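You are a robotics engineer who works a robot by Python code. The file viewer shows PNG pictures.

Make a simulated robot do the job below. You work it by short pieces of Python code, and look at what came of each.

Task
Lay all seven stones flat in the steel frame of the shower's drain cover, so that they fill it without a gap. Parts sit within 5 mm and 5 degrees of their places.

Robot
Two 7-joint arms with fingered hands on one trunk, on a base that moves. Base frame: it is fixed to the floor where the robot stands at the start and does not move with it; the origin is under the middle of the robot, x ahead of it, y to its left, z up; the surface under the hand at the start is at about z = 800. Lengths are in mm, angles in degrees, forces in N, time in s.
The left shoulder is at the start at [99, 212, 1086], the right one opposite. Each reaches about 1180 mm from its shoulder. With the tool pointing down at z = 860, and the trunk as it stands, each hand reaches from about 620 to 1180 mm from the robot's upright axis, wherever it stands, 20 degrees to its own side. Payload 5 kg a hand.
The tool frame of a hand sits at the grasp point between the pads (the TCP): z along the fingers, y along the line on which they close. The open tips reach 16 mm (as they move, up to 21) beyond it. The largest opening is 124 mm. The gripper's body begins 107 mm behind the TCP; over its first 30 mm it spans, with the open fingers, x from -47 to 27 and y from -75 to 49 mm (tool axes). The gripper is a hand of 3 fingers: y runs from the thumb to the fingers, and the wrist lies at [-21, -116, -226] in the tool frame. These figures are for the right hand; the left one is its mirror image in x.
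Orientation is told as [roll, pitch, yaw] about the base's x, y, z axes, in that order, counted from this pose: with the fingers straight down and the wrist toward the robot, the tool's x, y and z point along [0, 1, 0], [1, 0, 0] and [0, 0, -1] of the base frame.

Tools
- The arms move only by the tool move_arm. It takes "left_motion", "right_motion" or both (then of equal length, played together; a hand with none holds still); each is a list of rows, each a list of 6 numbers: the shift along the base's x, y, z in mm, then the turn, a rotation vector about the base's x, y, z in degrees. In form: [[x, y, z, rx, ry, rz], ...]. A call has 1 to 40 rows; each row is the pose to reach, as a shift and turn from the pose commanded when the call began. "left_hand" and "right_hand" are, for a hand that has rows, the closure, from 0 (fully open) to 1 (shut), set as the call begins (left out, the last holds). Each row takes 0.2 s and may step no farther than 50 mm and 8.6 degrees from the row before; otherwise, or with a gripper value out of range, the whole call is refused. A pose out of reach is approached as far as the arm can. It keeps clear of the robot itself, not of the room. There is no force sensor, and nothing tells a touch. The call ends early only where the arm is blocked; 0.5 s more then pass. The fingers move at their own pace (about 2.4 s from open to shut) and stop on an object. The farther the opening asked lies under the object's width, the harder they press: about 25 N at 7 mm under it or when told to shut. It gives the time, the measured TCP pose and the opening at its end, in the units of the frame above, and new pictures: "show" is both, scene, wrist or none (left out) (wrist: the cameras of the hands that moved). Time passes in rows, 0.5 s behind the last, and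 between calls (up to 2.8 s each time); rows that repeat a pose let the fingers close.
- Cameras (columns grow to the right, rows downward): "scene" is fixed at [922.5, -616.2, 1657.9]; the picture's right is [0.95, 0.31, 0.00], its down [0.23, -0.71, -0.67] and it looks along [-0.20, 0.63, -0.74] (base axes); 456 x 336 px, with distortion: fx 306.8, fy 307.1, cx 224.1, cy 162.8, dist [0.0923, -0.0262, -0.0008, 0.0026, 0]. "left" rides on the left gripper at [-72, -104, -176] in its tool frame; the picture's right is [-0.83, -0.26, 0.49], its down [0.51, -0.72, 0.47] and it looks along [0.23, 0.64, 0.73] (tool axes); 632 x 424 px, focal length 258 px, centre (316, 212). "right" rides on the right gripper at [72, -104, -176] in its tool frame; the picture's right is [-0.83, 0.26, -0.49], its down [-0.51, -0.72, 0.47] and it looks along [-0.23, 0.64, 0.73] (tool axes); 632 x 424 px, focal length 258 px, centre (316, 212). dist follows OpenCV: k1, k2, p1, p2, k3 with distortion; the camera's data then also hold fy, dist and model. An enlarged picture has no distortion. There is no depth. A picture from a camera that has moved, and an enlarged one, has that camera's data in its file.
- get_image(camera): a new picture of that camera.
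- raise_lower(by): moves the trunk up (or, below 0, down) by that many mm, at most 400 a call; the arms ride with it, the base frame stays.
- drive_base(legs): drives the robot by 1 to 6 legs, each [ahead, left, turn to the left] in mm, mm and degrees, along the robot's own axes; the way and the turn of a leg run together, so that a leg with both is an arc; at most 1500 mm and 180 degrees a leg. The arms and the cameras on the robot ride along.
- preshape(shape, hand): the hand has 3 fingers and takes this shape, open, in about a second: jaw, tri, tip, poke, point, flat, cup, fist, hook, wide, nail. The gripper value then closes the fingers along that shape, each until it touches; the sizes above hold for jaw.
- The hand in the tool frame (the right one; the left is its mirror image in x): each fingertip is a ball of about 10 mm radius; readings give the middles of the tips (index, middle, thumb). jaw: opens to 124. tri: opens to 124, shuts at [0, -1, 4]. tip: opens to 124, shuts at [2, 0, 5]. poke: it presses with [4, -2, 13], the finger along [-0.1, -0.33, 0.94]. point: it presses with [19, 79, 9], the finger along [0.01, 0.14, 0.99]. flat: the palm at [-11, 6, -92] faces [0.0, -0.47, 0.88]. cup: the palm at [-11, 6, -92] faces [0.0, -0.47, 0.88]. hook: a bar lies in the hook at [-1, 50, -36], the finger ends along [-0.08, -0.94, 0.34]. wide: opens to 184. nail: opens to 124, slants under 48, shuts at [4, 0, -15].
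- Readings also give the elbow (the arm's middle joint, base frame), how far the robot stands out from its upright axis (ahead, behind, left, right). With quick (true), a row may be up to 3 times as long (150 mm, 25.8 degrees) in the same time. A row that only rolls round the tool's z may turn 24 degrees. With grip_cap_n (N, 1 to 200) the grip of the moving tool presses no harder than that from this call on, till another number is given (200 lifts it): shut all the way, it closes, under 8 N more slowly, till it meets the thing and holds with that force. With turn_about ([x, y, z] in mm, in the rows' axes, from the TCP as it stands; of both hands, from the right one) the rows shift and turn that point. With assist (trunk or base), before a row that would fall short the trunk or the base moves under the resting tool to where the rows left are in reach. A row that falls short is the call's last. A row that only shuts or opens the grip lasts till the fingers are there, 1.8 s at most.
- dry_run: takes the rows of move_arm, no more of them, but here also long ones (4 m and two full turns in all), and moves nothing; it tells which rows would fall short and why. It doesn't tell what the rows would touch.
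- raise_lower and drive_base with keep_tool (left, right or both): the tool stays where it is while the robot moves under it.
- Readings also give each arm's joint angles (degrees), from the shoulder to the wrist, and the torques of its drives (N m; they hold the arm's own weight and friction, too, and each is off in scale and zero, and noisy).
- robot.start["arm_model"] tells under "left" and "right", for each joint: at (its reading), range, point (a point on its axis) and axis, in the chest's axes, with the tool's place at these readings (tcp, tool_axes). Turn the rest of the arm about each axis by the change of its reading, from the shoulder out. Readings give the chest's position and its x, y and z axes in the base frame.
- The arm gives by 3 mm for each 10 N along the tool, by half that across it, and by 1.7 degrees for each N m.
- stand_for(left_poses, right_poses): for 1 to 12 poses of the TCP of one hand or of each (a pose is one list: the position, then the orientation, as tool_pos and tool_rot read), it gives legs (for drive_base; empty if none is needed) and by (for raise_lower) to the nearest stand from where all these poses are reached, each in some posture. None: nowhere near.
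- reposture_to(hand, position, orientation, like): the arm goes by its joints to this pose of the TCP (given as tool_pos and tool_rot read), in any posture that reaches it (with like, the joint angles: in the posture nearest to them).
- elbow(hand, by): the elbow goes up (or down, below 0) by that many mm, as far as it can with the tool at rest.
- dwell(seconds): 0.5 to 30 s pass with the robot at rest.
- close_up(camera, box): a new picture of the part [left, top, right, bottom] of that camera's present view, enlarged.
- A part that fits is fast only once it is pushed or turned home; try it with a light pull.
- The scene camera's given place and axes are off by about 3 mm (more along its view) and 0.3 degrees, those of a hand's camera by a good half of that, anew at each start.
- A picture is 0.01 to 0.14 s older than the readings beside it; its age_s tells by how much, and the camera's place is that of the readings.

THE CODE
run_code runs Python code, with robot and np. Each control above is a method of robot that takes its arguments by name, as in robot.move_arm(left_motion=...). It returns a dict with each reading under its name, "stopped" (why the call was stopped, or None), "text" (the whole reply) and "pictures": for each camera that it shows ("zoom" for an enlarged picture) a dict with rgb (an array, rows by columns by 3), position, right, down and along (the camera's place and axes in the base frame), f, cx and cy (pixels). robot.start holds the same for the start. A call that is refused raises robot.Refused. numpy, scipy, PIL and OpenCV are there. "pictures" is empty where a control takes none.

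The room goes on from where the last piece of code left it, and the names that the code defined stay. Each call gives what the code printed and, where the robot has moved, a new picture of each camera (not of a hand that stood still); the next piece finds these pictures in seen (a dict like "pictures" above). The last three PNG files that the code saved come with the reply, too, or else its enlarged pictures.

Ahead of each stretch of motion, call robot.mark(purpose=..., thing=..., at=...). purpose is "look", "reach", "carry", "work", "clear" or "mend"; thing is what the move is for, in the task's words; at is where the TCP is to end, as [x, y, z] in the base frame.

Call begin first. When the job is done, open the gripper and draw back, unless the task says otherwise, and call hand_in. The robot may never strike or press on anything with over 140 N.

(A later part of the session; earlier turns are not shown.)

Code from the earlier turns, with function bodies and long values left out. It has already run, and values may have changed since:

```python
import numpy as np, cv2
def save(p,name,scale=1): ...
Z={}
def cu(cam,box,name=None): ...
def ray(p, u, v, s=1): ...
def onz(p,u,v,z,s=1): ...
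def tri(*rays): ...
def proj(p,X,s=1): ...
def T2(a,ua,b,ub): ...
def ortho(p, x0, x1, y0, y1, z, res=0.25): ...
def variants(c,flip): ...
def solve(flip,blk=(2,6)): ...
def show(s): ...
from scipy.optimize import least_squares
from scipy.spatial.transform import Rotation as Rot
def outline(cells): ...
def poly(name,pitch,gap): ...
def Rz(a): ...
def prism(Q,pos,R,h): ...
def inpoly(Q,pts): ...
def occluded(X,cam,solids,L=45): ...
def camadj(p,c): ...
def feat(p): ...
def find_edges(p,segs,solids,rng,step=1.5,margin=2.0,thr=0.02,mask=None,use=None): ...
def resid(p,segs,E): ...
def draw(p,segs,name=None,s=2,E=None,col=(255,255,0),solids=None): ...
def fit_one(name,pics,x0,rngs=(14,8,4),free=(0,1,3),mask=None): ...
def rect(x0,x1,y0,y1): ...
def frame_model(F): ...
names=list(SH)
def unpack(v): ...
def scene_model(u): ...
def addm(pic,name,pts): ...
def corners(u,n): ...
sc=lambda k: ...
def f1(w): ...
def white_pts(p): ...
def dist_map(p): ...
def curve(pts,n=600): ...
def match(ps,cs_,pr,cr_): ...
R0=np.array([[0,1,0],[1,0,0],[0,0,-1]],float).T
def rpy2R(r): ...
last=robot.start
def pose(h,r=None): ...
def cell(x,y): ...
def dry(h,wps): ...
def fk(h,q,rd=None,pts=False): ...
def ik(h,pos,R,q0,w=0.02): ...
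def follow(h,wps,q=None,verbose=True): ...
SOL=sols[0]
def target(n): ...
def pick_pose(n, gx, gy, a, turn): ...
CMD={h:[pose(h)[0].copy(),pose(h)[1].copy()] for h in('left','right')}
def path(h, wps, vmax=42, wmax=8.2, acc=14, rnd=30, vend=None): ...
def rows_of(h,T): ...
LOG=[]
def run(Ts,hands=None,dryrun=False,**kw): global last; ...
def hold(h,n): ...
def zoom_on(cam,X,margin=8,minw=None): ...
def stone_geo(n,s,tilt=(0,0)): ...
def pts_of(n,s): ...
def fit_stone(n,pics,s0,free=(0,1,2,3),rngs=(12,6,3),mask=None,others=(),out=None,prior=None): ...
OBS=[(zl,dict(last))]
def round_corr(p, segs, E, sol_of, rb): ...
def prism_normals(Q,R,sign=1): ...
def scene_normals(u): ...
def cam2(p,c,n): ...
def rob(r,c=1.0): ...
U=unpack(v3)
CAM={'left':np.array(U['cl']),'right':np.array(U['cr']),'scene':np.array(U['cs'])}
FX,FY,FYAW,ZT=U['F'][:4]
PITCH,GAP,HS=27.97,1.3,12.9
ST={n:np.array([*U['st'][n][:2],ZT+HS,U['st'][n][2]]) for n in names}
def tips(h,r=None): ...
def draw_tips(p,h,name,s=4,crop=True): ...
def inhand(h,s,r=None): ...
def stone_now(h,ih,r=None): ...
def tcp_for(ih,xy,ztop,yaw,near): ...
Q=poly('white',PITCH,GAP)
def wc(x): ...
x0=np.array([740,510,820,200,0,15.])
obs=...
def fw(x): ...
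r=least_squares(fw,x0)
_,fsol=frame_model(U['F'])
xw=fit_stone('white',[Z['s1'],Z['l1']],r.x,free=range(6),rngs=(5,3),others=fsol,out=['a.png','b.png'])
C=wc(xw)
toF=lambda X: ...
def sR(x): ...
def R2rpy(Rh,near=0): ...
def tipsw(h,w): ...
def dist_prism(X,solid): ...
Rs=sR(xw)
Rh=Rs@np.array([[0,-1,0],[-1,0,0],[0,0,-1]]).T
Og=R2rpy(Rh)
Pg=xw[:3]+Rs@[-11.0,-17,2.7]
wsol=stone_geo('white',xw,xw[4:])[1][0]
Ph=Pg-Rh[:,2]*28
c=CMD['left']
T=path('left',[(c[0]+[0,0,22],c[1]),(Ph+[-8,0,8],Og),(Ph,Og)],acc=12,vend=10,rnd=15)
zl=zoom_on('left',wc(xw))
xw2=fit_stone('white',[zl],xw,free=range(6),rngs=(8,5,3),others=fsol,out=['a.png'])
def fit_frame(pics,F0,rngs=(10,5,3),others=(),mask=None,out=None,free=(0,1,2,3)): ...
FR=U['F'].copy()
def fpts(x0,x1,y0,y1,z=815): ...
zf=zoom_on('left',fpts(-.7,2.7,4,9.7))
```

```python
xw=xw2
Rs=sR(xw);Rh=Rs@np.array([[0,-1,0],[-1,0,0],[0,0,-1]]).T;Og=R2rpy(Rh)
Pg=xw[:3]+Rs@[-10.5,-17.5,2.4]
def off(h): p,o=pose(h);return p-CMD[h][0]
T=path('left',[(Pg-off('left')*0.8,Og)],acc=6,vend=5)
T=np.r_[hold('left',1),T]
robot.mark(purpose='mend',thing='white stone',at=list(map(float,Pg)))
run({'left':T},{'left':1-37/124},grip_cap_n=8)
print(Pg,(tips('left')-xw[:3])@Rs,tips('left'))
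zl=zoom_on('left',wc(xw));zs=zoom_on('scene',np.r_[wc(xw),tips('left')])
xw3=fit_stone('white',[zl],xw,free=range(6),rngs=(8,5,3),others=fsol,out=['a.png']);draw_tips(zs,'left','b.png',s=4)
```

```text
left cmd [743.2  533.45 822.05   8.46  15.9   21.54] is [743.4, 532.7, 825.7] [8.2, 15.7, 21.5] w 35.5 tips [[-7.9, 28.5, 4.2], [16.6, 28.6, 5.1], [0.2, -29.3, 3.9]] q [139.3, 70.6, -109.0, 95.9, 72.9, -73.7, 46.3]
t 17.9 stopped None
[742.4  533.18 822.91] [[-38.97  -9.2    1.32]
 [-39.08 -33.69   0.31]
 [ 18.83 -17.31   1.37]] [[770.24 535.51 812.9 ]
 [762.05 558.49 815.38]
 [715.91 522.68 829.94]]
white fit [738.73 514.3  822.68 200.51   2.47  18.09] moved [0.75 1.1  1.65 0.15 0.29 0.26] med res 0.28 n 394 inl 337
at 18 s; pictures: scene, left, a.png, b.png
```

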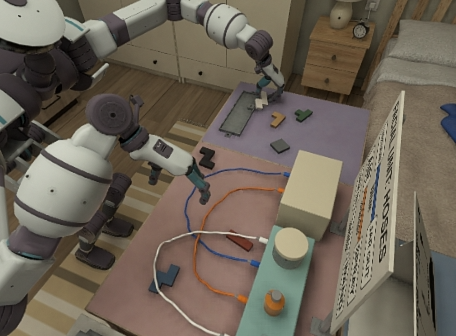

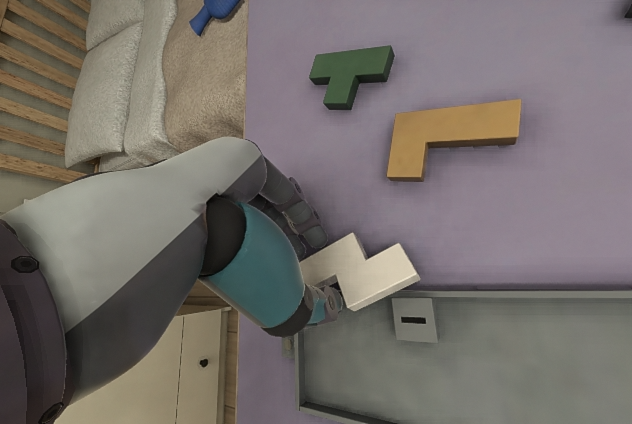

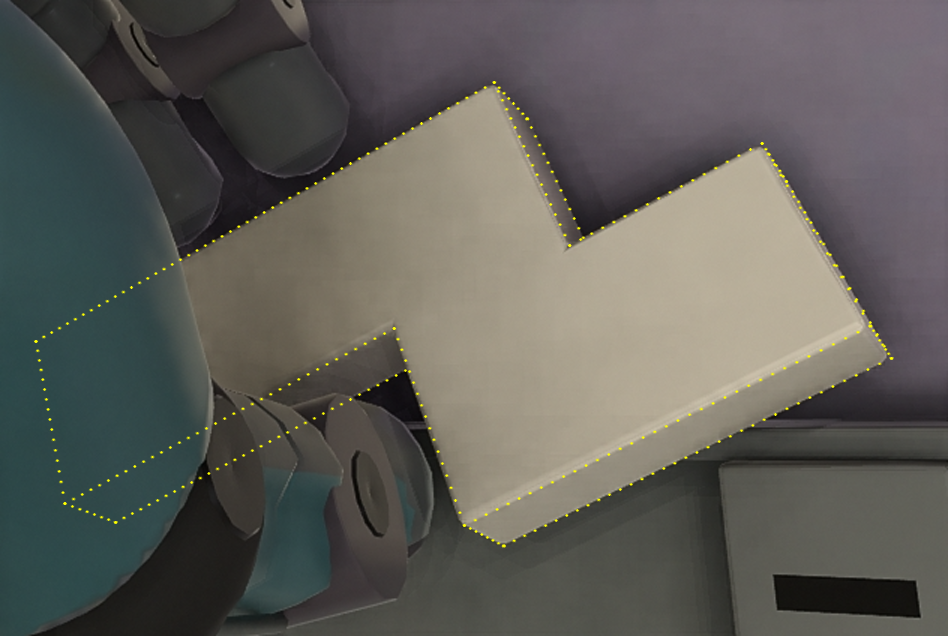

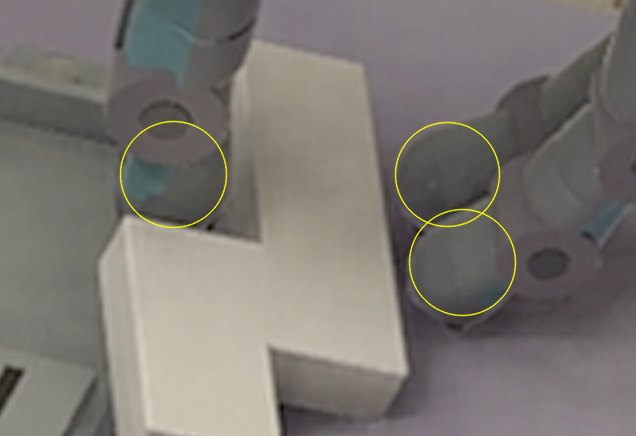

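```python
zf0=zf
zf=zoom_on('left',fpts(-.7,2.7,4,9.7))
F2=fit_frame([zf],FR,others=[wsol],out=['b.png'])
def cam_expected(h,r):
    p,o=pose(h,r);return p+rpy2R(o)@np.array([-72 if h=='left' else 72,-104,-176])
print(zf0['position'],cam_expected('left',LOG[-2]),zf['position'],zl['position'],cam_expected('left',LOG[-1]))
g=robot.get_image(camera='left');print(g['text'])
for n in('orange','green'):
    z=zoom_on('left',pts_of(n,ST[n]));fit_stone(n,[z],ST[n],out=['c.png'])
print(LOG[-2]['left_joint torques'],LOG[-1]['left_joint torques'])
```

```text
frame fit [668.07 425.22  -4.89 800.61] moved [ 0.87  0.98 -0.01 -0.01] med 0.28 509
[ 739.2  421.9 1036.7] [ 739.46  423.56 1038.86] [ 727.6  421.1 1011.2] [ 727.6  421.1 1011.2] [ 726.84  422.6  1011.66]
taken
orange fit [827.91 420.42 813.19 -19.13   0.     0.  ] moved [ 0.91  0.95 -0.11 -0.11  0.    0.  ] med res 0.41 n 403 inl 331
green fit [925.91 482.81 813.31 -27.57   0.     0.  ] moved [ 1.07  1.19  0.01 -0.11  0.    0.  ] med res 0.59 n 425 inl 283
[29.08, -7.29, 19.11, -1.4, -0.32, 0.39, -0.12] [24.39, -6.18, 15.27, 0.52, 0.24, 0.04, -0.05]
at 18 s; pictures: b.png, c.png
```

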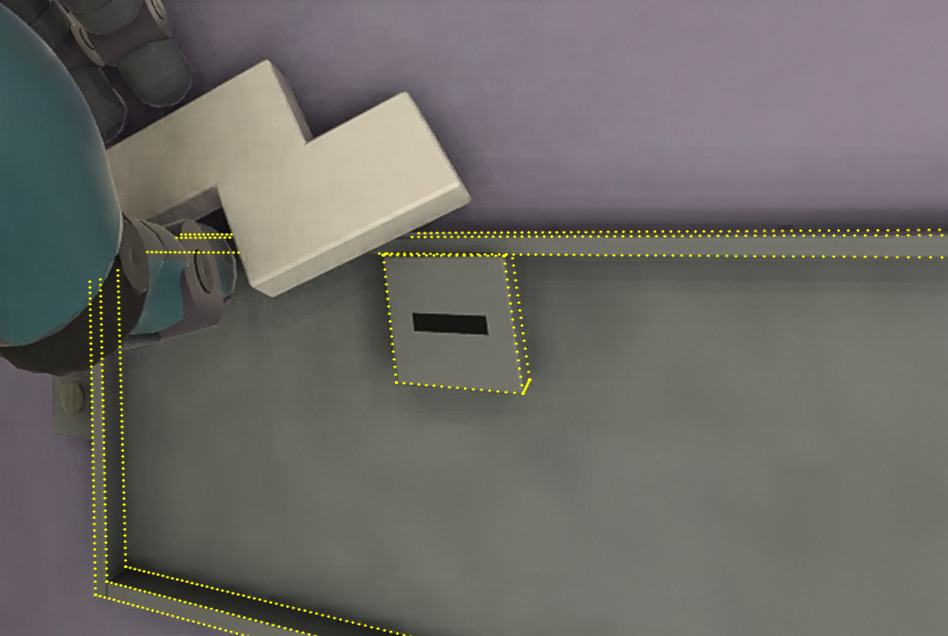

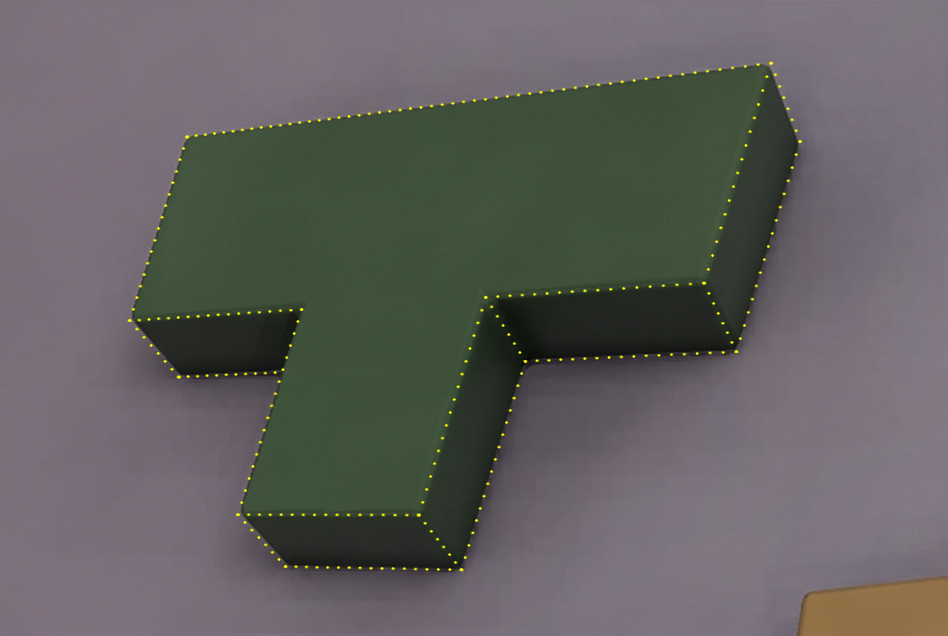

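```python
print([r['right_tool_pos'] for r in LOG])
xw=xw3;Rs=sR(xw)
robot.mark(purpose='mend',thing='white stone',at=list(map(float,CMD['left'][0])))
run({'left':hold('left',3)},{'left':1.0},grip_cap_n=6)
zl=zoom_on('left',wc(xw));zs=zoom_on('scene',np.r_[wc(xw),tips('left')])
xw4=fit_stone('white',[zl],xw,free=range(6),rngs=(14,8,5,3),others=fsol,out=['a.png']);draw_tips(zs,'left','b.png',s=4)
print((tips('left')-xw4[:3])@sR(xw4),tips('left'),last['left_joint torques'],zl['position'],cam_expected('left',last))
```

```text
[[665.7, -194.2, 1032.3], [665.5, -194.1, 1032.4], [665.5, -194.2, 1032.4], [665.3, -194.1, 1032.5], [665.6, -194.2, 1032.4], [665.1, -194.6, 1032.5]]
left cmd [743.2  533.45 822.05   8.46  15.9   21.54] is [743.1, 532.8, 823.5] [8.2, 15.8, 21.5] w 24.3 tips [[-7.7, 21.0, 5.7], [15.4, 21.1, 4.7], [0.3, -22.4, 3.6]] q [139.2, 70.6, -109.1, 95.9, 72.9, -73.7, 46.3]
t 19.3 stopped None
white fit [737.07 514.07 821.14 201.62   2.22  18.28] moved [-1.65 -0.23 -1.54  1.11 -0.25  0.19] med res 0.31 n 363 inl 323
[[-32.55  -7.43  -2.03]
 [-33.16 -30.53  -1.21]
 [ 10.68 -16.41  -0.39]] [[762.69 533.2  811.3 ]
 [755.54 554.8  815.39]
 [721.86 525.3  826.21]] [27.31, -6.44, 18.03, -0.38, -0.17, 0.25, -0.21] [ 726.5  421.8 1007.9] [ 726.84  422.82 1009.55]
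at 19 s; pictures: scene, left, a.png, b.png
```

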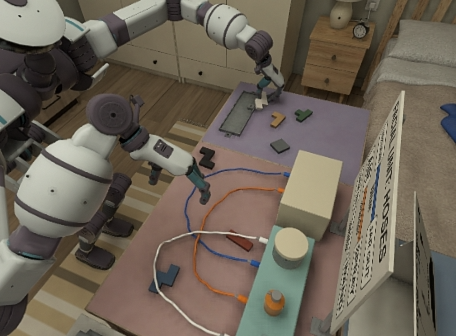

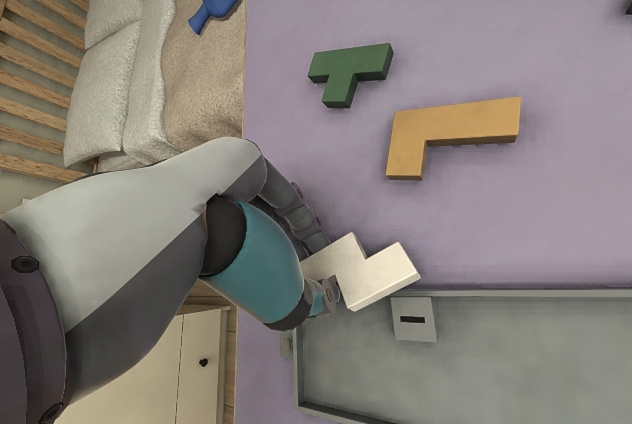

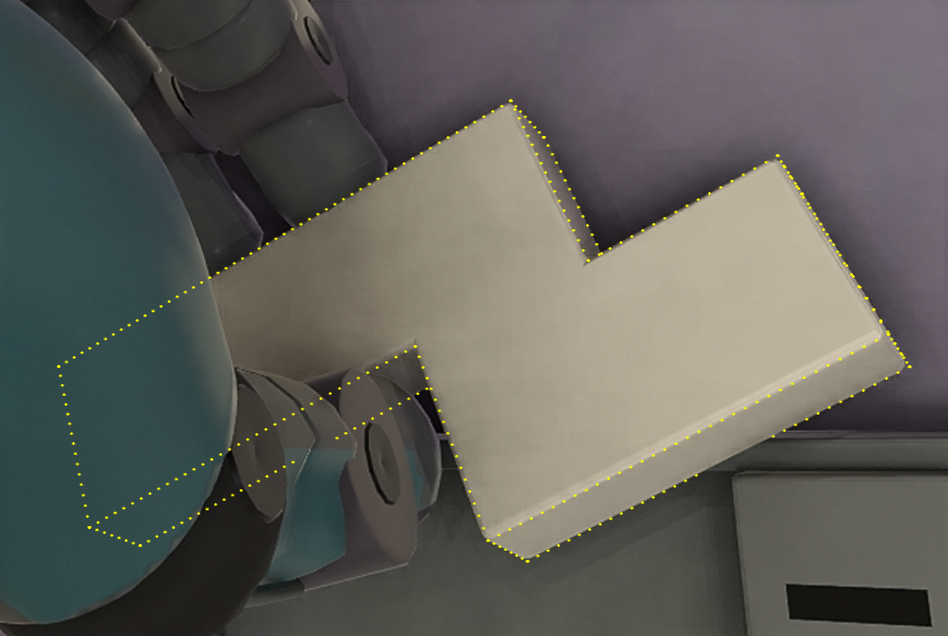

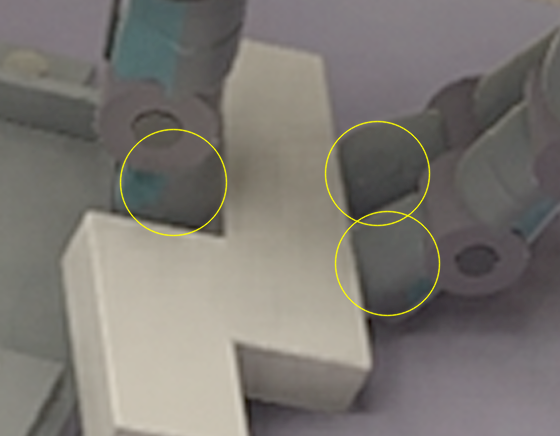

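```python
def mount_of(p,h,r):
    P,o=pose(h,r);Rh=rpy2R(o);Rc=np.array([p['right'],p['down'],p['along']]).T
    return Rh.T@(np.array(p['position'])-P),Rot.from_matrix(Rh.T@Rc)
ms=[mount_of(robot.start['pictures']['left'],'left',robot.start),mount_of(OBS[0][0],'left',LOG[0]),mount_of(Z['l1'],'left',LOG[3]),mount_of(zf0,'left',LOG[4]),mount_of(zf,'left',LOG[5]),mount_of(zl,'left',LOG[6])]
Rm=Rot.concatenate([m[1] for m in ms]).mean()
for m in ms: print(m[0],np.degrees((Rm.inv()*m[1]).as_rotvec()))
print(Rm.as_matrix().T)
print(mount_of(seen['left'],'left',last)[0],[len(LOG)])
zf=zoom_on('left',fpts(-.7,2.7,4,9.7));print(zf['position'])
F2=fit_frame([zf],FR,others=[wsol],out=['b.png'])
```

```text
[ -73.6 -104.5 -176.1] [ 0.01  0.1  -0.02]
[ -71.83 -104.52 -177.11] [-0.09  0.12  0.21]
[ -74.08 -104.75 -175.96] [ 0.01 -0.1  -0.12]
[ -73.78 -104.17 -173.93] [ 0.15  0.   -0.15]
[ -73.72 -103.72 -175.85] [-0.03 -0.11  0.08]
[ -73.07 -104.21 -174.36] [-0.06 -0.02  0.01]
[[-0.83 -0.26  0.49]
 [ 0.51 -0.72  0.47]
 [ 0.23  0.64  0.73]]
[ -73.07 -104.21 -174.36] [7]
[ 726.5  421.8 1007.9]
frame fit [667.31 425.52  -4.82 798.77] moved [ 0.11  1.27  0.07 -1.85] med 0.3 532
at 19 s; pictures: b.png
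```

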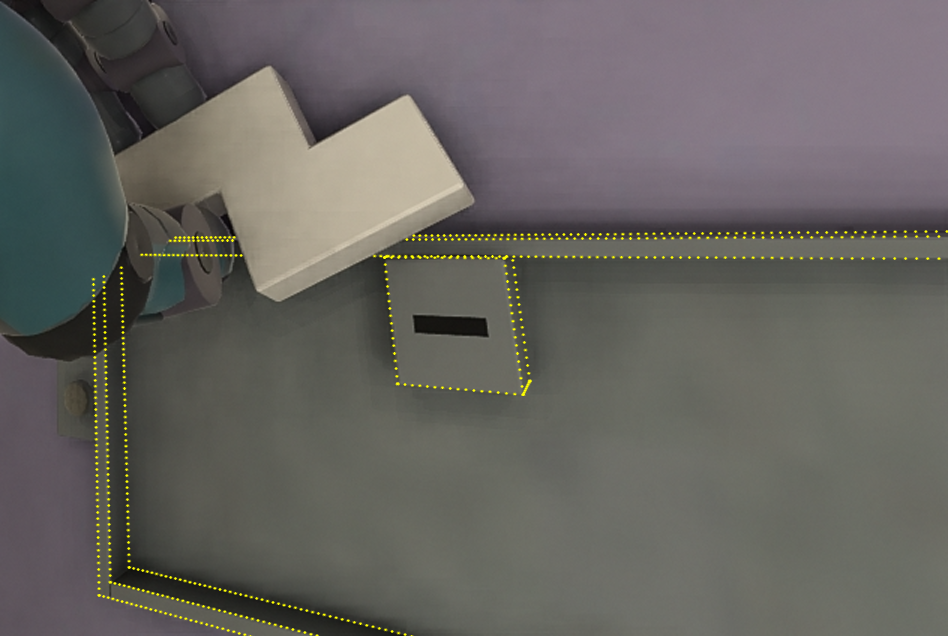

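```python
MOUNT={'left':(np.mean([m[0] for m in ms],0),Rm.as_matrix())}
mr=mount_of(robot.start['pictures']['right'],'right',robot.start);MOUNT['right']=(mr[0],mr[1].as_matrix());print(mr[0])
def tie(p,r=None):
    h=p['cam']
    if h=='scene': return p
    P,o=pose(h,r);Rh=rpy2R(o);p['position']=P+Rh@MOUNT[h][0];p['right'],p['down'],p['along']=(Rh@MOUNT[h][1]).T
    return p
_zo=zoom_on
def zoom(cam,X,**k): return tie(_zo(cam,X,**k))
xw4=fit_stone('white',[tie(zl)],xw4,free=range(6),rngs=(8,5,3),others=fsol)
print((tips('left')-xw4[:3])@sR(xw4))
IH=inhand('left',xw4);print(IH[0],R2rpy(IH[1]@R0))
t=target('white');P,O=tcp_for(IH,t[:2],820.5+HS,t[2],-5);print(t,P,O)
c=CMD['left'];o=off('left')
T=path('left',[(c[0]+[2,0,14],c[1]+[-2,-4,0]),([735,527,846],[2,3,15]),([P[0],P[1],845],O),(P-[-.5,0,.8],O)],acc=7,vend=7,rnd=15)
for q in T:
    Rh=rpy2R(q[3:]);Rs=Rh@IH[1];C=np.c_[Q,-HS*np.ones(8)]@Rs.T+q[:3]+Rh@IH[0];print(q,C[:,2].min().round(1))
if run({'left':T},dryrun=True):
    robot.mark(purpose='carry',thing='white stone',at=list(map(float,P)))
    run({'left':T})
    s=stone_now('left',IH)
    zl=zoom('left',wc(s));zs=zoom('scene',np.r_[wc(s),tips('left')])
    xw5=fit_stone('white',[zl],s,free=range(6),rngs=(14,8,5,3),others=fsol,out=['a.png']);draw_tips(zs,'left','b.png',s=4)
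    print((tips('left')-xw5[:3])@sR(xw5))
```

```text
[  71.5  -104.69 -177.88]
white fit [737.64 513.67 822.2  201.58   2.23  18.2 ] moved [ 0.57 -0.4   1.06 -0.04  0.01 -0.08] med res 0.3 n 377 inl 333
[[-32.48  -7.86  -3.27]
 [-33.08 -30.95  -2.44]
 [ 10.75 -16.82  -1.56]]
[-16.29 -11.28   2.25] [179.56   0.43 -91.25]
[690.86 503.72 175.11] [703.8  518.73 835.61] [-0.43 -0.44 -6.14]
[743.78 533.45 826.09   7.89  14.75  21.54] 802.4
[744.47 533.24 833.46   6.74  12.45  21.34] 810.9
[742.27 531.6  838.91   5.18   9.35  19.67] 817.9
[737.85 528.8  843.22   3.25   5.49  16.83] 824.2
[730.03 525.68 845.84   1.61   2.45  11.64] 828.6
[720.68 523.2  845.54   0.89   1.42   5.3 ] 829.1
[713.2  521.22 845.3    0.3    0.6    0.23] 829.4
[707.59 519.73 845.1   -0.13  -0.02  -3.57] 829.7
[704.09 518.76 841.42  -0.42  -0.43  -6.06] 826.3
[704.3  518.73 834.81  -0.43  -0.44  -6.14] 819.7
10 rows: every row is in reach
left cmd [704.3  518.73 834.81  -0.43  -0.44  -6.14] is [703.6, 518.1, 834.5] [-0.5, -0.6, -5.9] w 24.0 tips [[-7.7, 21.0, 5.7], [15.4, 21.1, 4.7], [0.3, -22.4, 3.6]] q [136.4, 85.9, -104.9, 108.2, 76.8, -49.7, 21.6]
t 21.7 stopped None
white fit [690.63 503.02 830.92 175.08   3.    -0.65] moved [-0.1  -0.01 -1.36 -0.27  3.09 -0.5 ] med res 0.21 n 340 inl 295
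[[-32.54  -7.91  -2.48]
 [-33.02 -31.02  -2.91]
 [ 10.73 -16.75  -1.08]]
at 22 s; pictures: scene, left, a.png, b.png
```

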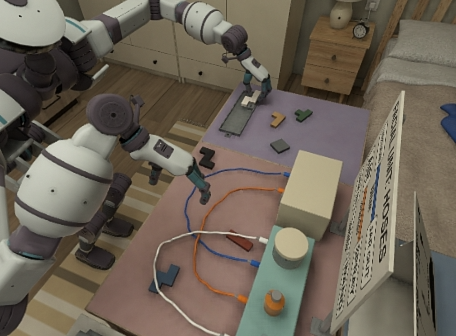

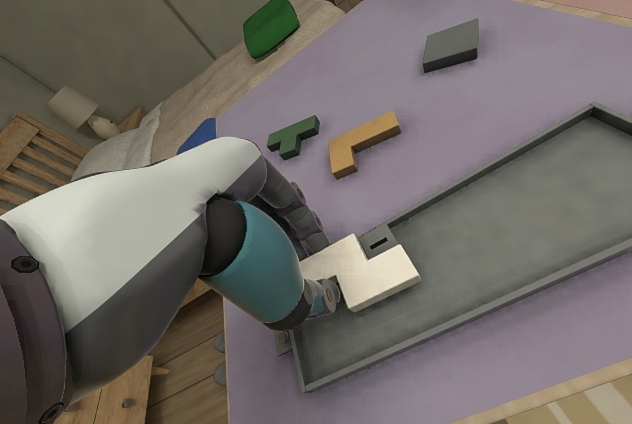

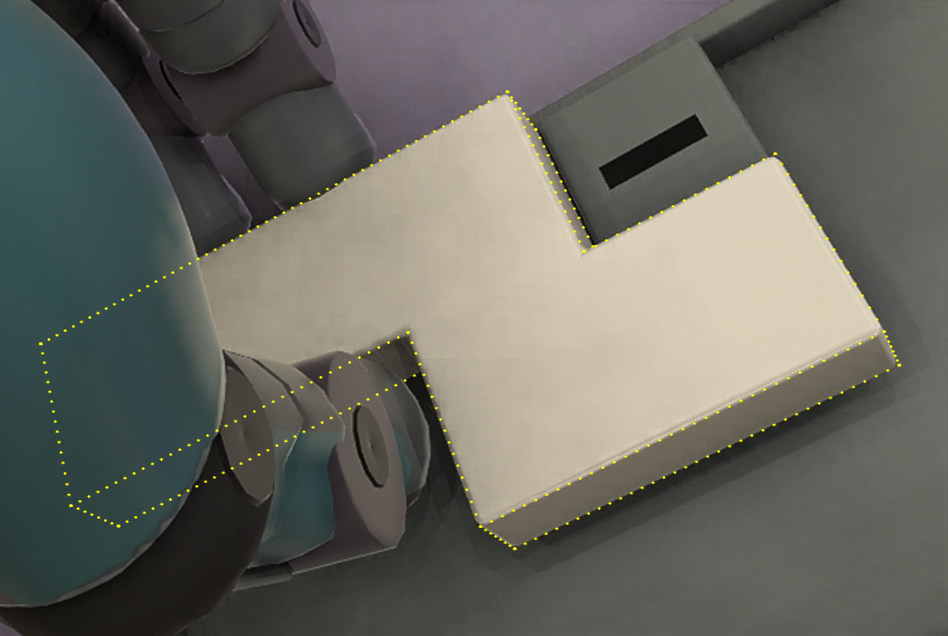

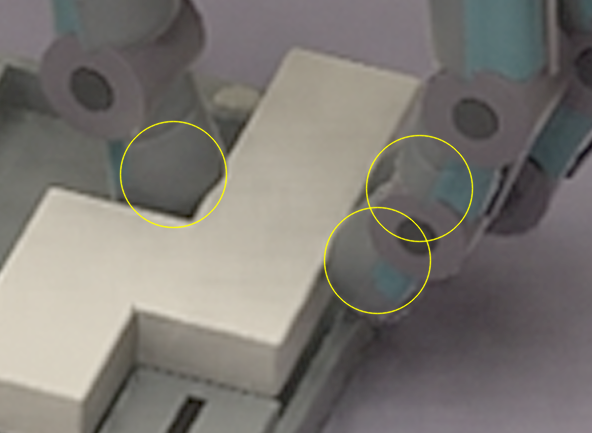

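```python
def hand_mask(h):
    # rough occlusion by the hand: dark-finger capsules as spheres along the tips, plus the thumb's body
    def m(p,X,uv):
        if p['cam']=='scene': return np.ones(len(X),bool)
        P,o=pose(h);Rh=rpy2R(o);t=np.array(last[h+'_fingertips']);S=[]
        for k in range(3):
            sg=1 if k<2 else -1
            for d,r in [(0,10.5),(10,11),(20,13),(32,13),(45,13),(60,15)]: S.append((t[k]+[0,sg*min(d,30)*0.4,-d],r+(2 if k==2 else 0)))
        cam=np.array(p['position']);D=X-cam;L=np.linalg.norm(D,axis=1);D=D/L[:,None];ok=np.ones(len(X),bool)
        for c,r in S:
            c=P+Rh@c-cam;tt=D@c;ok&=~((np.linalg.norm(c-tt[:,None]*D,axis=1)<r)&(tt<L+3))
        # thumb base in the full picture
        Rc=np.array([p['right'],p['down'],p['along']]);q=D@Rc.T;u=q[:,0]/q[:,2]*257.5;v=q[:,1]/q[:,2]*257.5+212
        u=316+(u if h=='left' else -u)
        ok&=~inpoly(np.array([[0,215],[110,178],[235,135],[262,150],[268,205],[295,240],[306,290],[285,332],[240,312],[190,290],[70,405],[0,424]],float),np.c_[u,v])
        return ok
    return m
def rel_to_frame(x,F):
    d=Rz(-F[2])@(np.array(x[:3])-[F[0],F[1],F[3]]);return d,x[3]-F[2]
def nominal(n):
    c=np.mean(SOL[n][0],0);return np.array([(c[0]-1)*PITCH,(c[1]-4.5)*PITCH]),SOL[n][1][1]
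zl=zoom('left',wc(xw5))
xw6=fit_stone('white',[zl],xw5,free=range(6),rngs=(6,4,3),others=fsol,mask=hand_mask('left'))
wsol=stone_geo('white',xw6,xw6[4:])[1][0]
zf=zoom('left',fpts(-.7,2.7,4,9.7));zf2=zoom('left',fpts(-.7,2.7,2,6.7))
F2=fit_frame([zl,zf,zf2],FR,others=[wsol],mask=hand_mask('left'),out=['a.png','b.png'])
print(rel_to_frame(xw6,F2),nominal('white'))
print((wc(xw6)[8:16]-[F2[0],F2[1],F2[3]])@Rz(F2[2]),FR)
zs=zoom('scene',wc(xw6));xs=fit_stone('white',[zs],xw6,free=(0,1,3),rngs=(5,3),others=fsol,out=['c.png']);print(rel_to_frame(xs,FR))
```

```text
white fit [690.64 503.02 830.92 175.08   2.99  -0.63] moved [ 0.01 -0.   -0.    0.01 -0.01  0.02] med res 0.18 n 317 inl 292
frame fit [667.03 424.83  -4.85 800.14] moved [-0.17  0.58  0.04 -0.48] med 0.25 1357
(array([16.92, 79.91, 30.78]), np.float64(179.92865492106029)) (array([16.78, 81.11]), 180)
[[ 41.59 138.56  21.13]
 [ 14.92 138.6   20.96]
 [ 14.86  82.74  18.  ]
 [-13.11  82.78  17.82]
 [-13.17  28.21  14.93]
 [ 13.5   28.18  15.1 ]
 [ 13.53  56.11  16.58]
 [ 41.5   56.07  16.76]] [667.2  424.25  -4.89 800.62  85.07 280.59   3.83  13.52   4.2   17.03  14.6   28.72  55.43]
white fit [690.21 504.44 830.92 175.01   2.99  -0.63] moved [-0.43  1.41  0.   -0.07  0.    0.  ] med res 0.3 n 503 inl 415
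(array([16.09, 81.86, 30.3 ]), np.float64(179.90113307693642))
at 22 s; pictures: a.png, b.png, c.png
```

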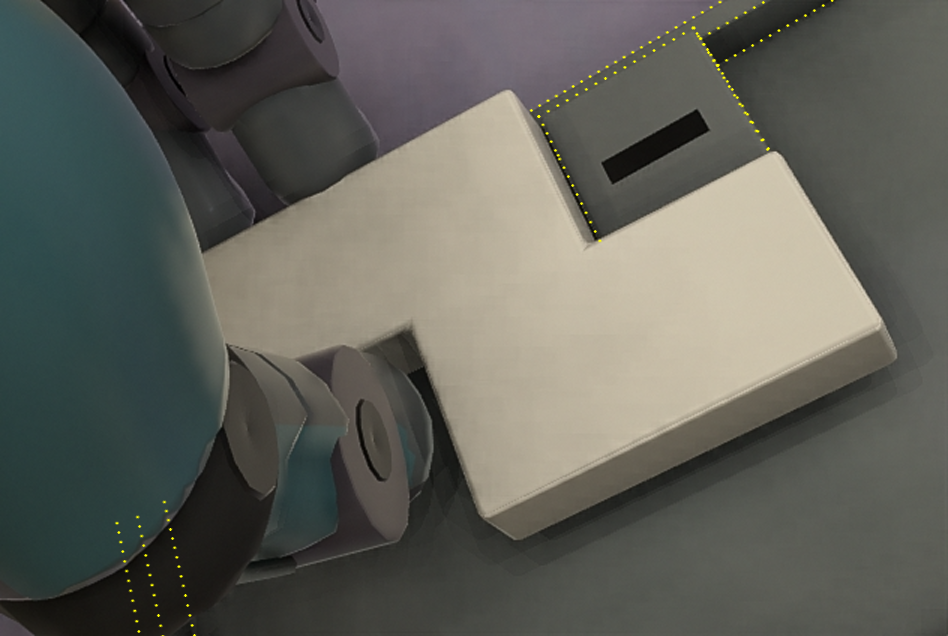

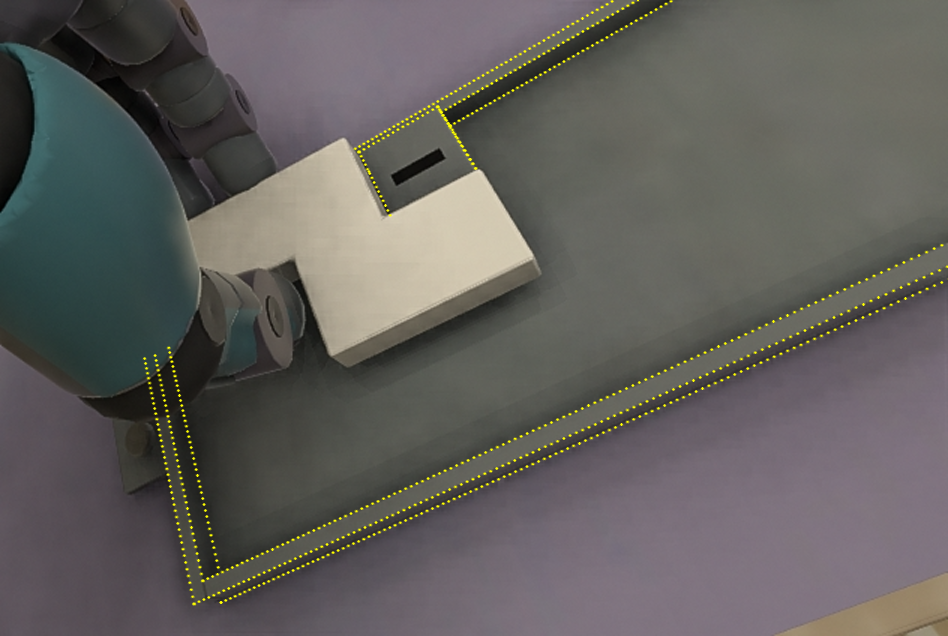

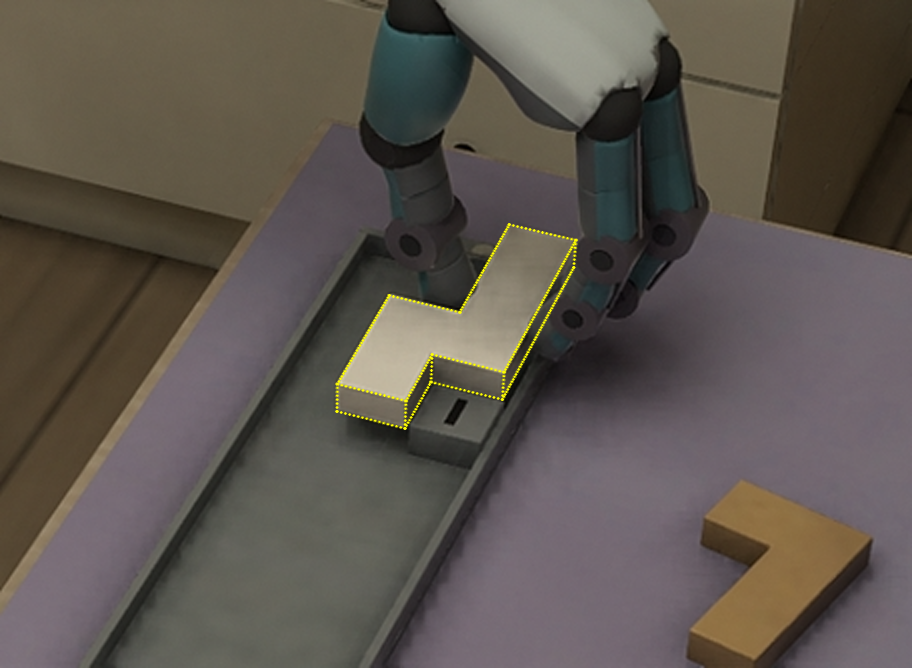

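```python
FL=FR.copy();FL[:4]=0
FSEG,FSOL=frame_model(FL);FN=scene_normals(dict(F=FL,st={n:[0,0,0] for n in names}))[:28]
PITCH,GAP,HS=27.94,1.25,12.93
RB=0.3
PL={}   # placed stones, frame coordinates: x,y,ztop,yaw,tx,ty
def to_fr(p,G):
    # picture with its pose in frame coordinates; G = frame x,y,yaw,z
    q=dict(camadj(p,CAM[p['cam']]));R=Rz(-G[2]);q['position']=R@(q['position']-[G[0],G[1],G[3]])
    for k in('right','down','along'): q[k]=R@q[k]
    return q
def w2f(x,G): d=Rz(-G[2])@(np.array(x[:3])-[G[0],G[1],G[3]]);return np.r_[d,x[3]-G[2],(Rz(-G[2])@[x[4],x[5],0])[:2]]
def f2w(x,G): return np.r_[Rz(G[2])@np.array(x[:3])+[G[0],G[1],G[3]],x[3]+G[2],(Rz(G[2])@[x[4],x[5],0])[:2]]
G0=np.array([667.2,424.5,-4.87,800.3])
def fit_rel(pics,X0,free,h=None,rngs=(8,5,3),out=None,G_init=None,verbose=True):
    # X0: {name: pose in frame coordinates}; free: {name: indices}
    cams=sorted({p['cam'] for p in pics});G={c:np.array((G_init or {}).get(c,G0 if c!='scene' else FR[:4]),float) for c in cams};Gs={c:G[c].copy() for c in cams}
    X={n:np.array(x,float) for n,x in X0.items()};hm=hand_mask(h) if h else None
    def model(X):
        segs=list(FSEG);sol=list(FSOL);NN=list(FN)
        for n,x in X.items():
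            s,o=stone_geo(n,x,x[4:]);segs+=s;sol+=o;NN+=prism_normals(o[0][0],o[0][2])
        return segs,sol,NN
    def unp(v):
        G2={c:v[4*i:4*i+4] for i,c in enumerate(cams)};k=4*len(cams);X2={n:x.copy() for n,x in X.items()}
        for n,ix in free.items(): X2[n][list(ix)]=v[k:k+len(ix)];k+=len(ix)
        return G2,X2
    v=np.concatenate([G[c] for c in cams]+[X[n][list(ix)] for n,ix in free.items()]);v0=v.copy()
    sig=np.concatenate([[1,1,.3,.7] if c!='scene' else [1,1,.2,.02] for c in cams]+[[4]*len(ix) for ix in free.values()])
    for rng in rngs:
        segs,sol,NN=model(X);it=[]
        for p in pics:
            g=G[p['cam']];q=to_fr(p,g);pw=camadj(p,CAM[p['cam']])
            mk=(lambda Xf,uv:hm(pw,Xf@Rz(g[2]).T+[g[0],g[1],g[3]],uv)) if hm else None
            E=find_edges(q,segs,sol,rng if p['cam']!='scene' else max(2,rng*.6),step=1.2,margin=1.5,mask=mk);it.append((p,E,RB*round_corr(q,segs,E,NN,1.0)))
        def f(v):
            G2,X2=unp(v);s=list(FSEG)
            for n,x in X2.items(): s+=stone_geo(n,x,x[4:])[0]
            return np.r_[np.concatenate([rob(resid(to_fr(p,G2[p['cam']]),s,E)+rc,max(.6,rng/5))*(1.3 if p['cam']=='scene' else 1) for p,E,rc in it]),(v-v0)/sig]
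        r=least_squares(f,v);v=r.x;G,X=unp(v)
    if verbose:
        print('G',{c:G[c] for c in cams},'med',round(np.median(abs(r.fun)),2),len(r.fun))
        for n in free: print(n,X[n],'off nominal',X[n][:2]-nominal(n)[0],round((X[n][3]-nominal(n)[1]+45)%90-45,2))
    if out:
        segs,sol,_=model(X)
        for p,o in zip(pics,out):
            if o: draw(to_fr(p,G[p['cam']]),segs,o,s=1.5 if p['cam']!='scene' else 2,solids=sol)
    return G,X
def bottom(n,x): return np.array([g[0] for g in stone_geo(n,x,x[4:])[0]])[len(poly(n,28,1)):2*len(poly(n,28,1))]
G,X=fit_rel([zl,zs,zf,zf2],{'white':w2f(xw6,F2)},{'white':range(6)},h='left',out=['a.png','b.png'])
print(bottom('white',X['white']))
G_,X_=fit_rel([zl,zf,zf2],{'white':w2f(xw6,F2)},{'white':range(6)},h='left')
```

```text
G {'left': array([666.97, 424.8 ,  -4.85, 800.27]), 'scene': array([667.15, 424.62,  -4.91, 800.62])} med 0.2 4257
white [ 16.64  79.83  31.54 179.9    3.06  -0.14] off nominal [-0.13 -1.19] -0.1
[[ 41.29 138.45  21.79]
 [ 14.6  138.5   21.72]
 [ 14.5   82.7   18.74]
 [-13.44  82.75  18.67]
 [-13.53  28.19  15.75]
 [ 13.16  28.15  15.81]
 [ 13.21  56.05  17.31]
 [ 41.15  56.    17.37]]
G {'left': array([666.97, 424.8 ,  -4.85, 800.29])} med 0.2 2472
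white [ 16.69  79.85  31.37 179.85   2.87  -0.33] off nominal [-0.08 -1.18] -0.15
at 22 s; pictures: a.png, b.png
```

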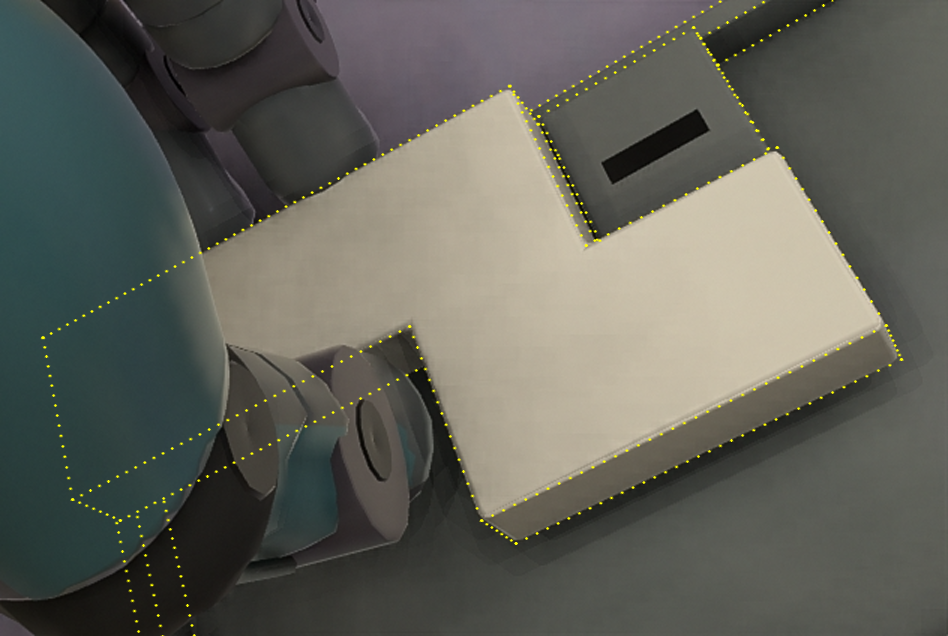

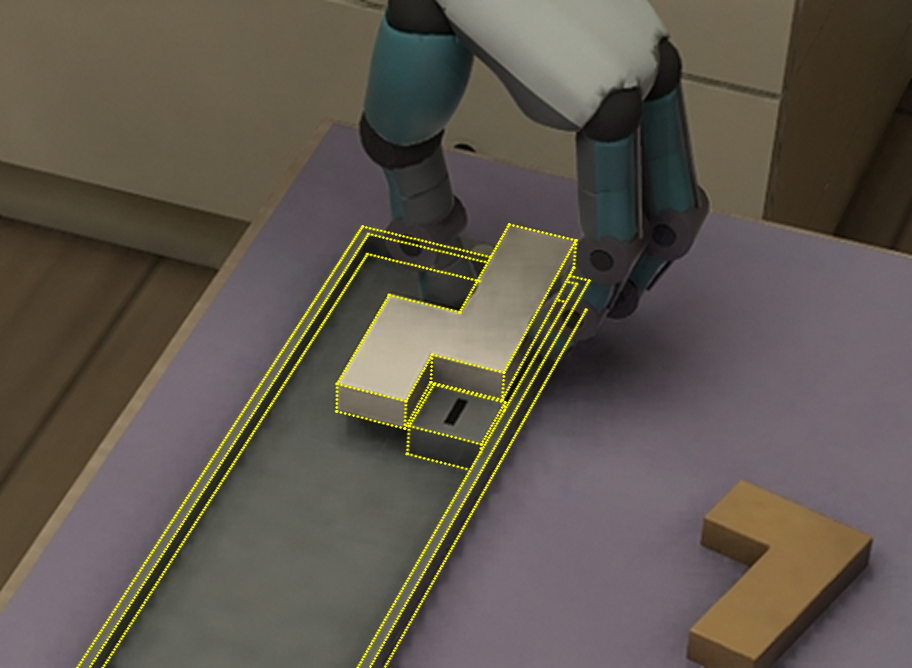

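```python
def correct(h,xf,xt,G):
    # move the commanded pose so that the stone goes from xf to xt (frame coordinates)
    a=f2w(xf,G);b=f2w(xt,G);dR=sR(b)@sR(a).T;P,o=pose(h)
    Pn=b[:3]+dR@(P-a[:3]);return CMD[h][0]+Pn-P,R2rpy(dR@rpy2R(CMD[h][1]),CMD[h][1][2])
def look_held(h,n,x,extra=None,out=('a.png','b.png'),rngs=(10,6,4,3),free_others=False,ys=None):
    global ZL
    Xw=np.array([g[0] for g in stone_geo(n,f2w(x,G0),f2w(x,G0)[4:])[0]])
    yc=x[1]/PITCH+4.5
    ZL=[zoom(h,Xw),zoom('scene',np.r_[Xw,fpts(-.7,2.7,max(-.7,yc-2.5),min(9.7,yc+2.5))],margin=2),zoom(h,fpts(-.7,2.7,max(-.7,yc-3),min(9.7,yc+3)))]
    X0=dict(PL);X0[n]=x;fr={n:range(6)}
    if free_others:
        for k in PL: fr[k]=(0,1,3)
    G,X=fit_rel(ZL,X0,fr,h=h,rngs=rngs,out=out)
    print('bottom',bottom(n,X[n]).round(1).tolist())
    w=f2w(X[n],G[h]);print('tips in stone',((tips(h)-w[:3])@sR(w)).round(1).tolist())
    return G,X
nx,ny=nominal('white')[0]
xt=np.array([nx-0.2,ny+0.1,25.4,180,-0.8,0])
P,O=correct('left',X['white'],xt,G['left']);print(P,O)
c=CMD['left']
T=np.array([np.r_[c[0]+(P-c[0])*[.7,.7,.15],c[1]+(O-c[1])*.6],np.r_[c[0]+(P-c[0])*[1,1,.55],O],np.r_[P,O]])
robot.mark(purpose='carry',thing='white stone',at=list(map(float,P)))
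run({'left':T})
G,X=look_held('left','white',xt)
```

```text
[704.32 520.18 827.54] [-4.29 -0.38 -6.01]
left cmd [704.32 520.18 827.54  -4.29  -0.38  -6.01] is [703.5, 519.9, 829.0] [-4.5, -0.3, -5.8] w 24.1 tips [[-7.7, 21.0, 5.7], [15.4, 21.1, 4.7], [0.3, -22.4, 3.6]] q [135.4, 86.1, -104.8, 106.1, 82.3, -47.5, 18.5]
t 22.5 stopped None
G {'left': array([666.63, 424.92,  -4.78, 800.63]), 'scene': array([667.19, 424.67,  -4.92, 800.62])} med 0.19 3115
white [ 16.85  81.41  26.73 179.64  -0.73   0.17] off nominal [0.09 0.38] -0.36
bottom [[41.7, 139.1, 13.0], [15.0, 139.3, 13.1], [14.7, 83.4, 13.8], [-13.3, 83.6, 13.9], [-13.6, 29.0, 14.6], [13.1, 28.8, 14.5], [13.2, 56.7, 14.1], [41.2, 56.6, 14.0]]
tips in stone [[-32.8, -8.1, -3.1], [-33.2, -31.2, -3.7], [10.5, -16.7, -1.9]]
at 23 s; pictures: scene, left, a.png, b.png
```

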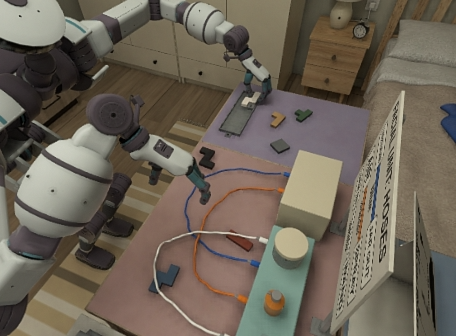

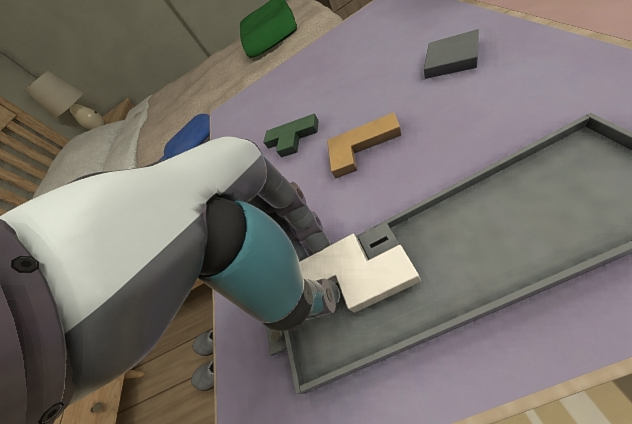

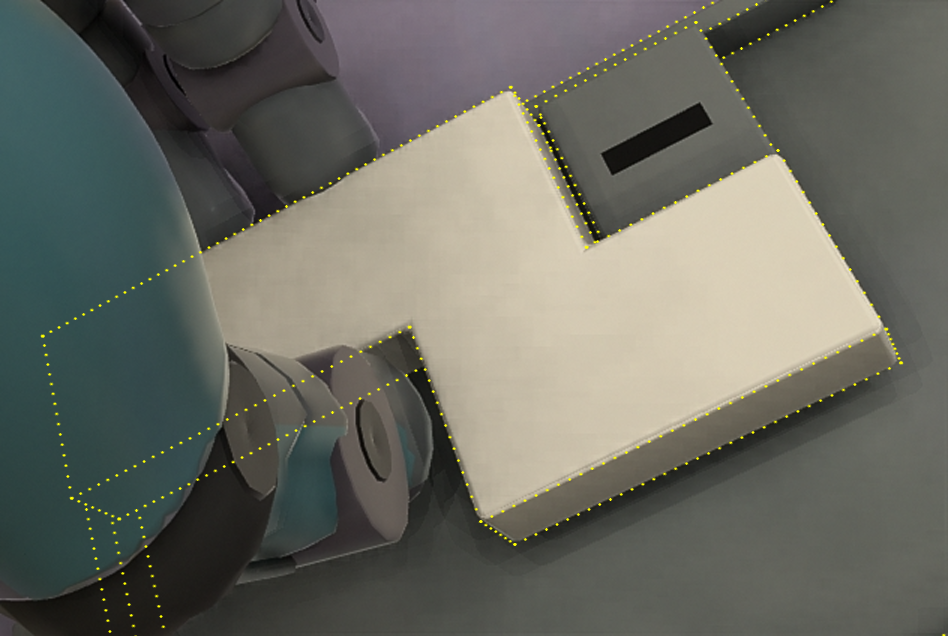

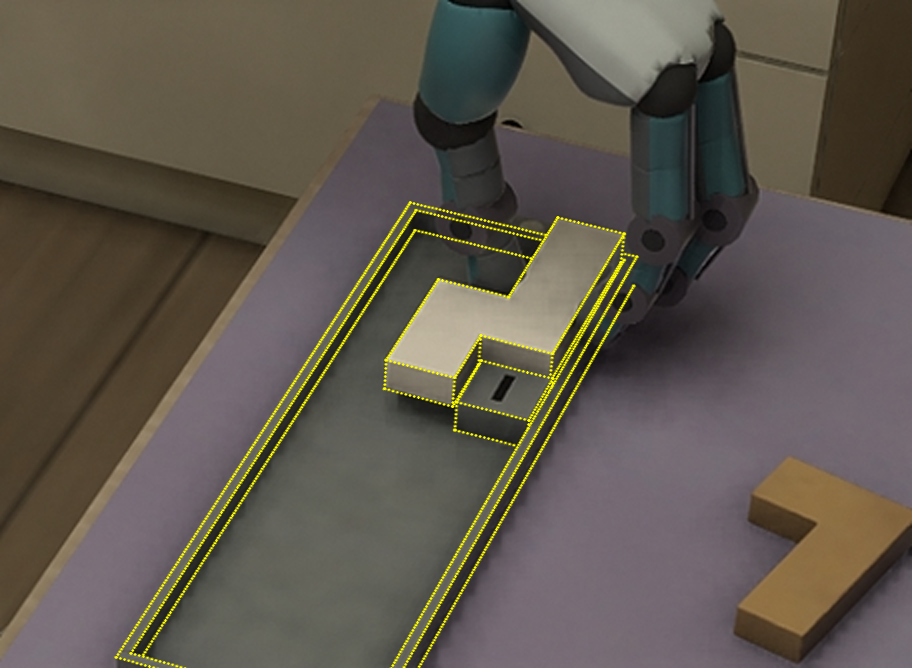

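```python
robot.mark(purpose='clear',thing='white stone',at=list(map(float,CMD['left'][0])))
run({'left':hold('left',1)},{'left':1-36/124})
xs=X['white'].copy();xs[2]=17.1;xs[4:]=0
G,X=look_held('left','white',xs)
```

```text
left cmd [704.32 520.18 827.54  -4.29  -0.38  -6.01] is [704.1, 519.4, 826.9] [-4.4, -0.3, -5.8] w 34.8 tips [[-8.2, 28.0, 5.0], [16.0, 27.4, 5.5], [-0.1, -28.1, 4.0]] q [135.3, 86.1, -104.9, 106.1, 82.3, -47.5, 18.6]
t 23.7 stopped None
G {'left': array([667.55, 424.39,  -4.83, 799.42]), 'scene': array([667.2 , 424.86,  -4.91, 800.62])} med 0.19 3257
white [ 16.11  81.22  17.29 179.6    0.    -0.37] off nominal [-0.65  0.19] -0.4
bottom [[41.1, 139.1, 4.5], [14.4, 139.3, 4.4], [14.0, 83.4, 4.3], [-13.9, 83.6, 4.2], [-14.3, 29.0, 4.2], [12.4, 28.8, 4.3], [12.6, 56.7, 4.3], [40.5, 56.5, 4.5]]
tips in stone [[-40.2, -7.8, 5.7], [-39.8, -31.9, 3.4], [15.9, -16.5, 6.2]]
at 24 s; pictures: scene, left, a.png, b.png
```

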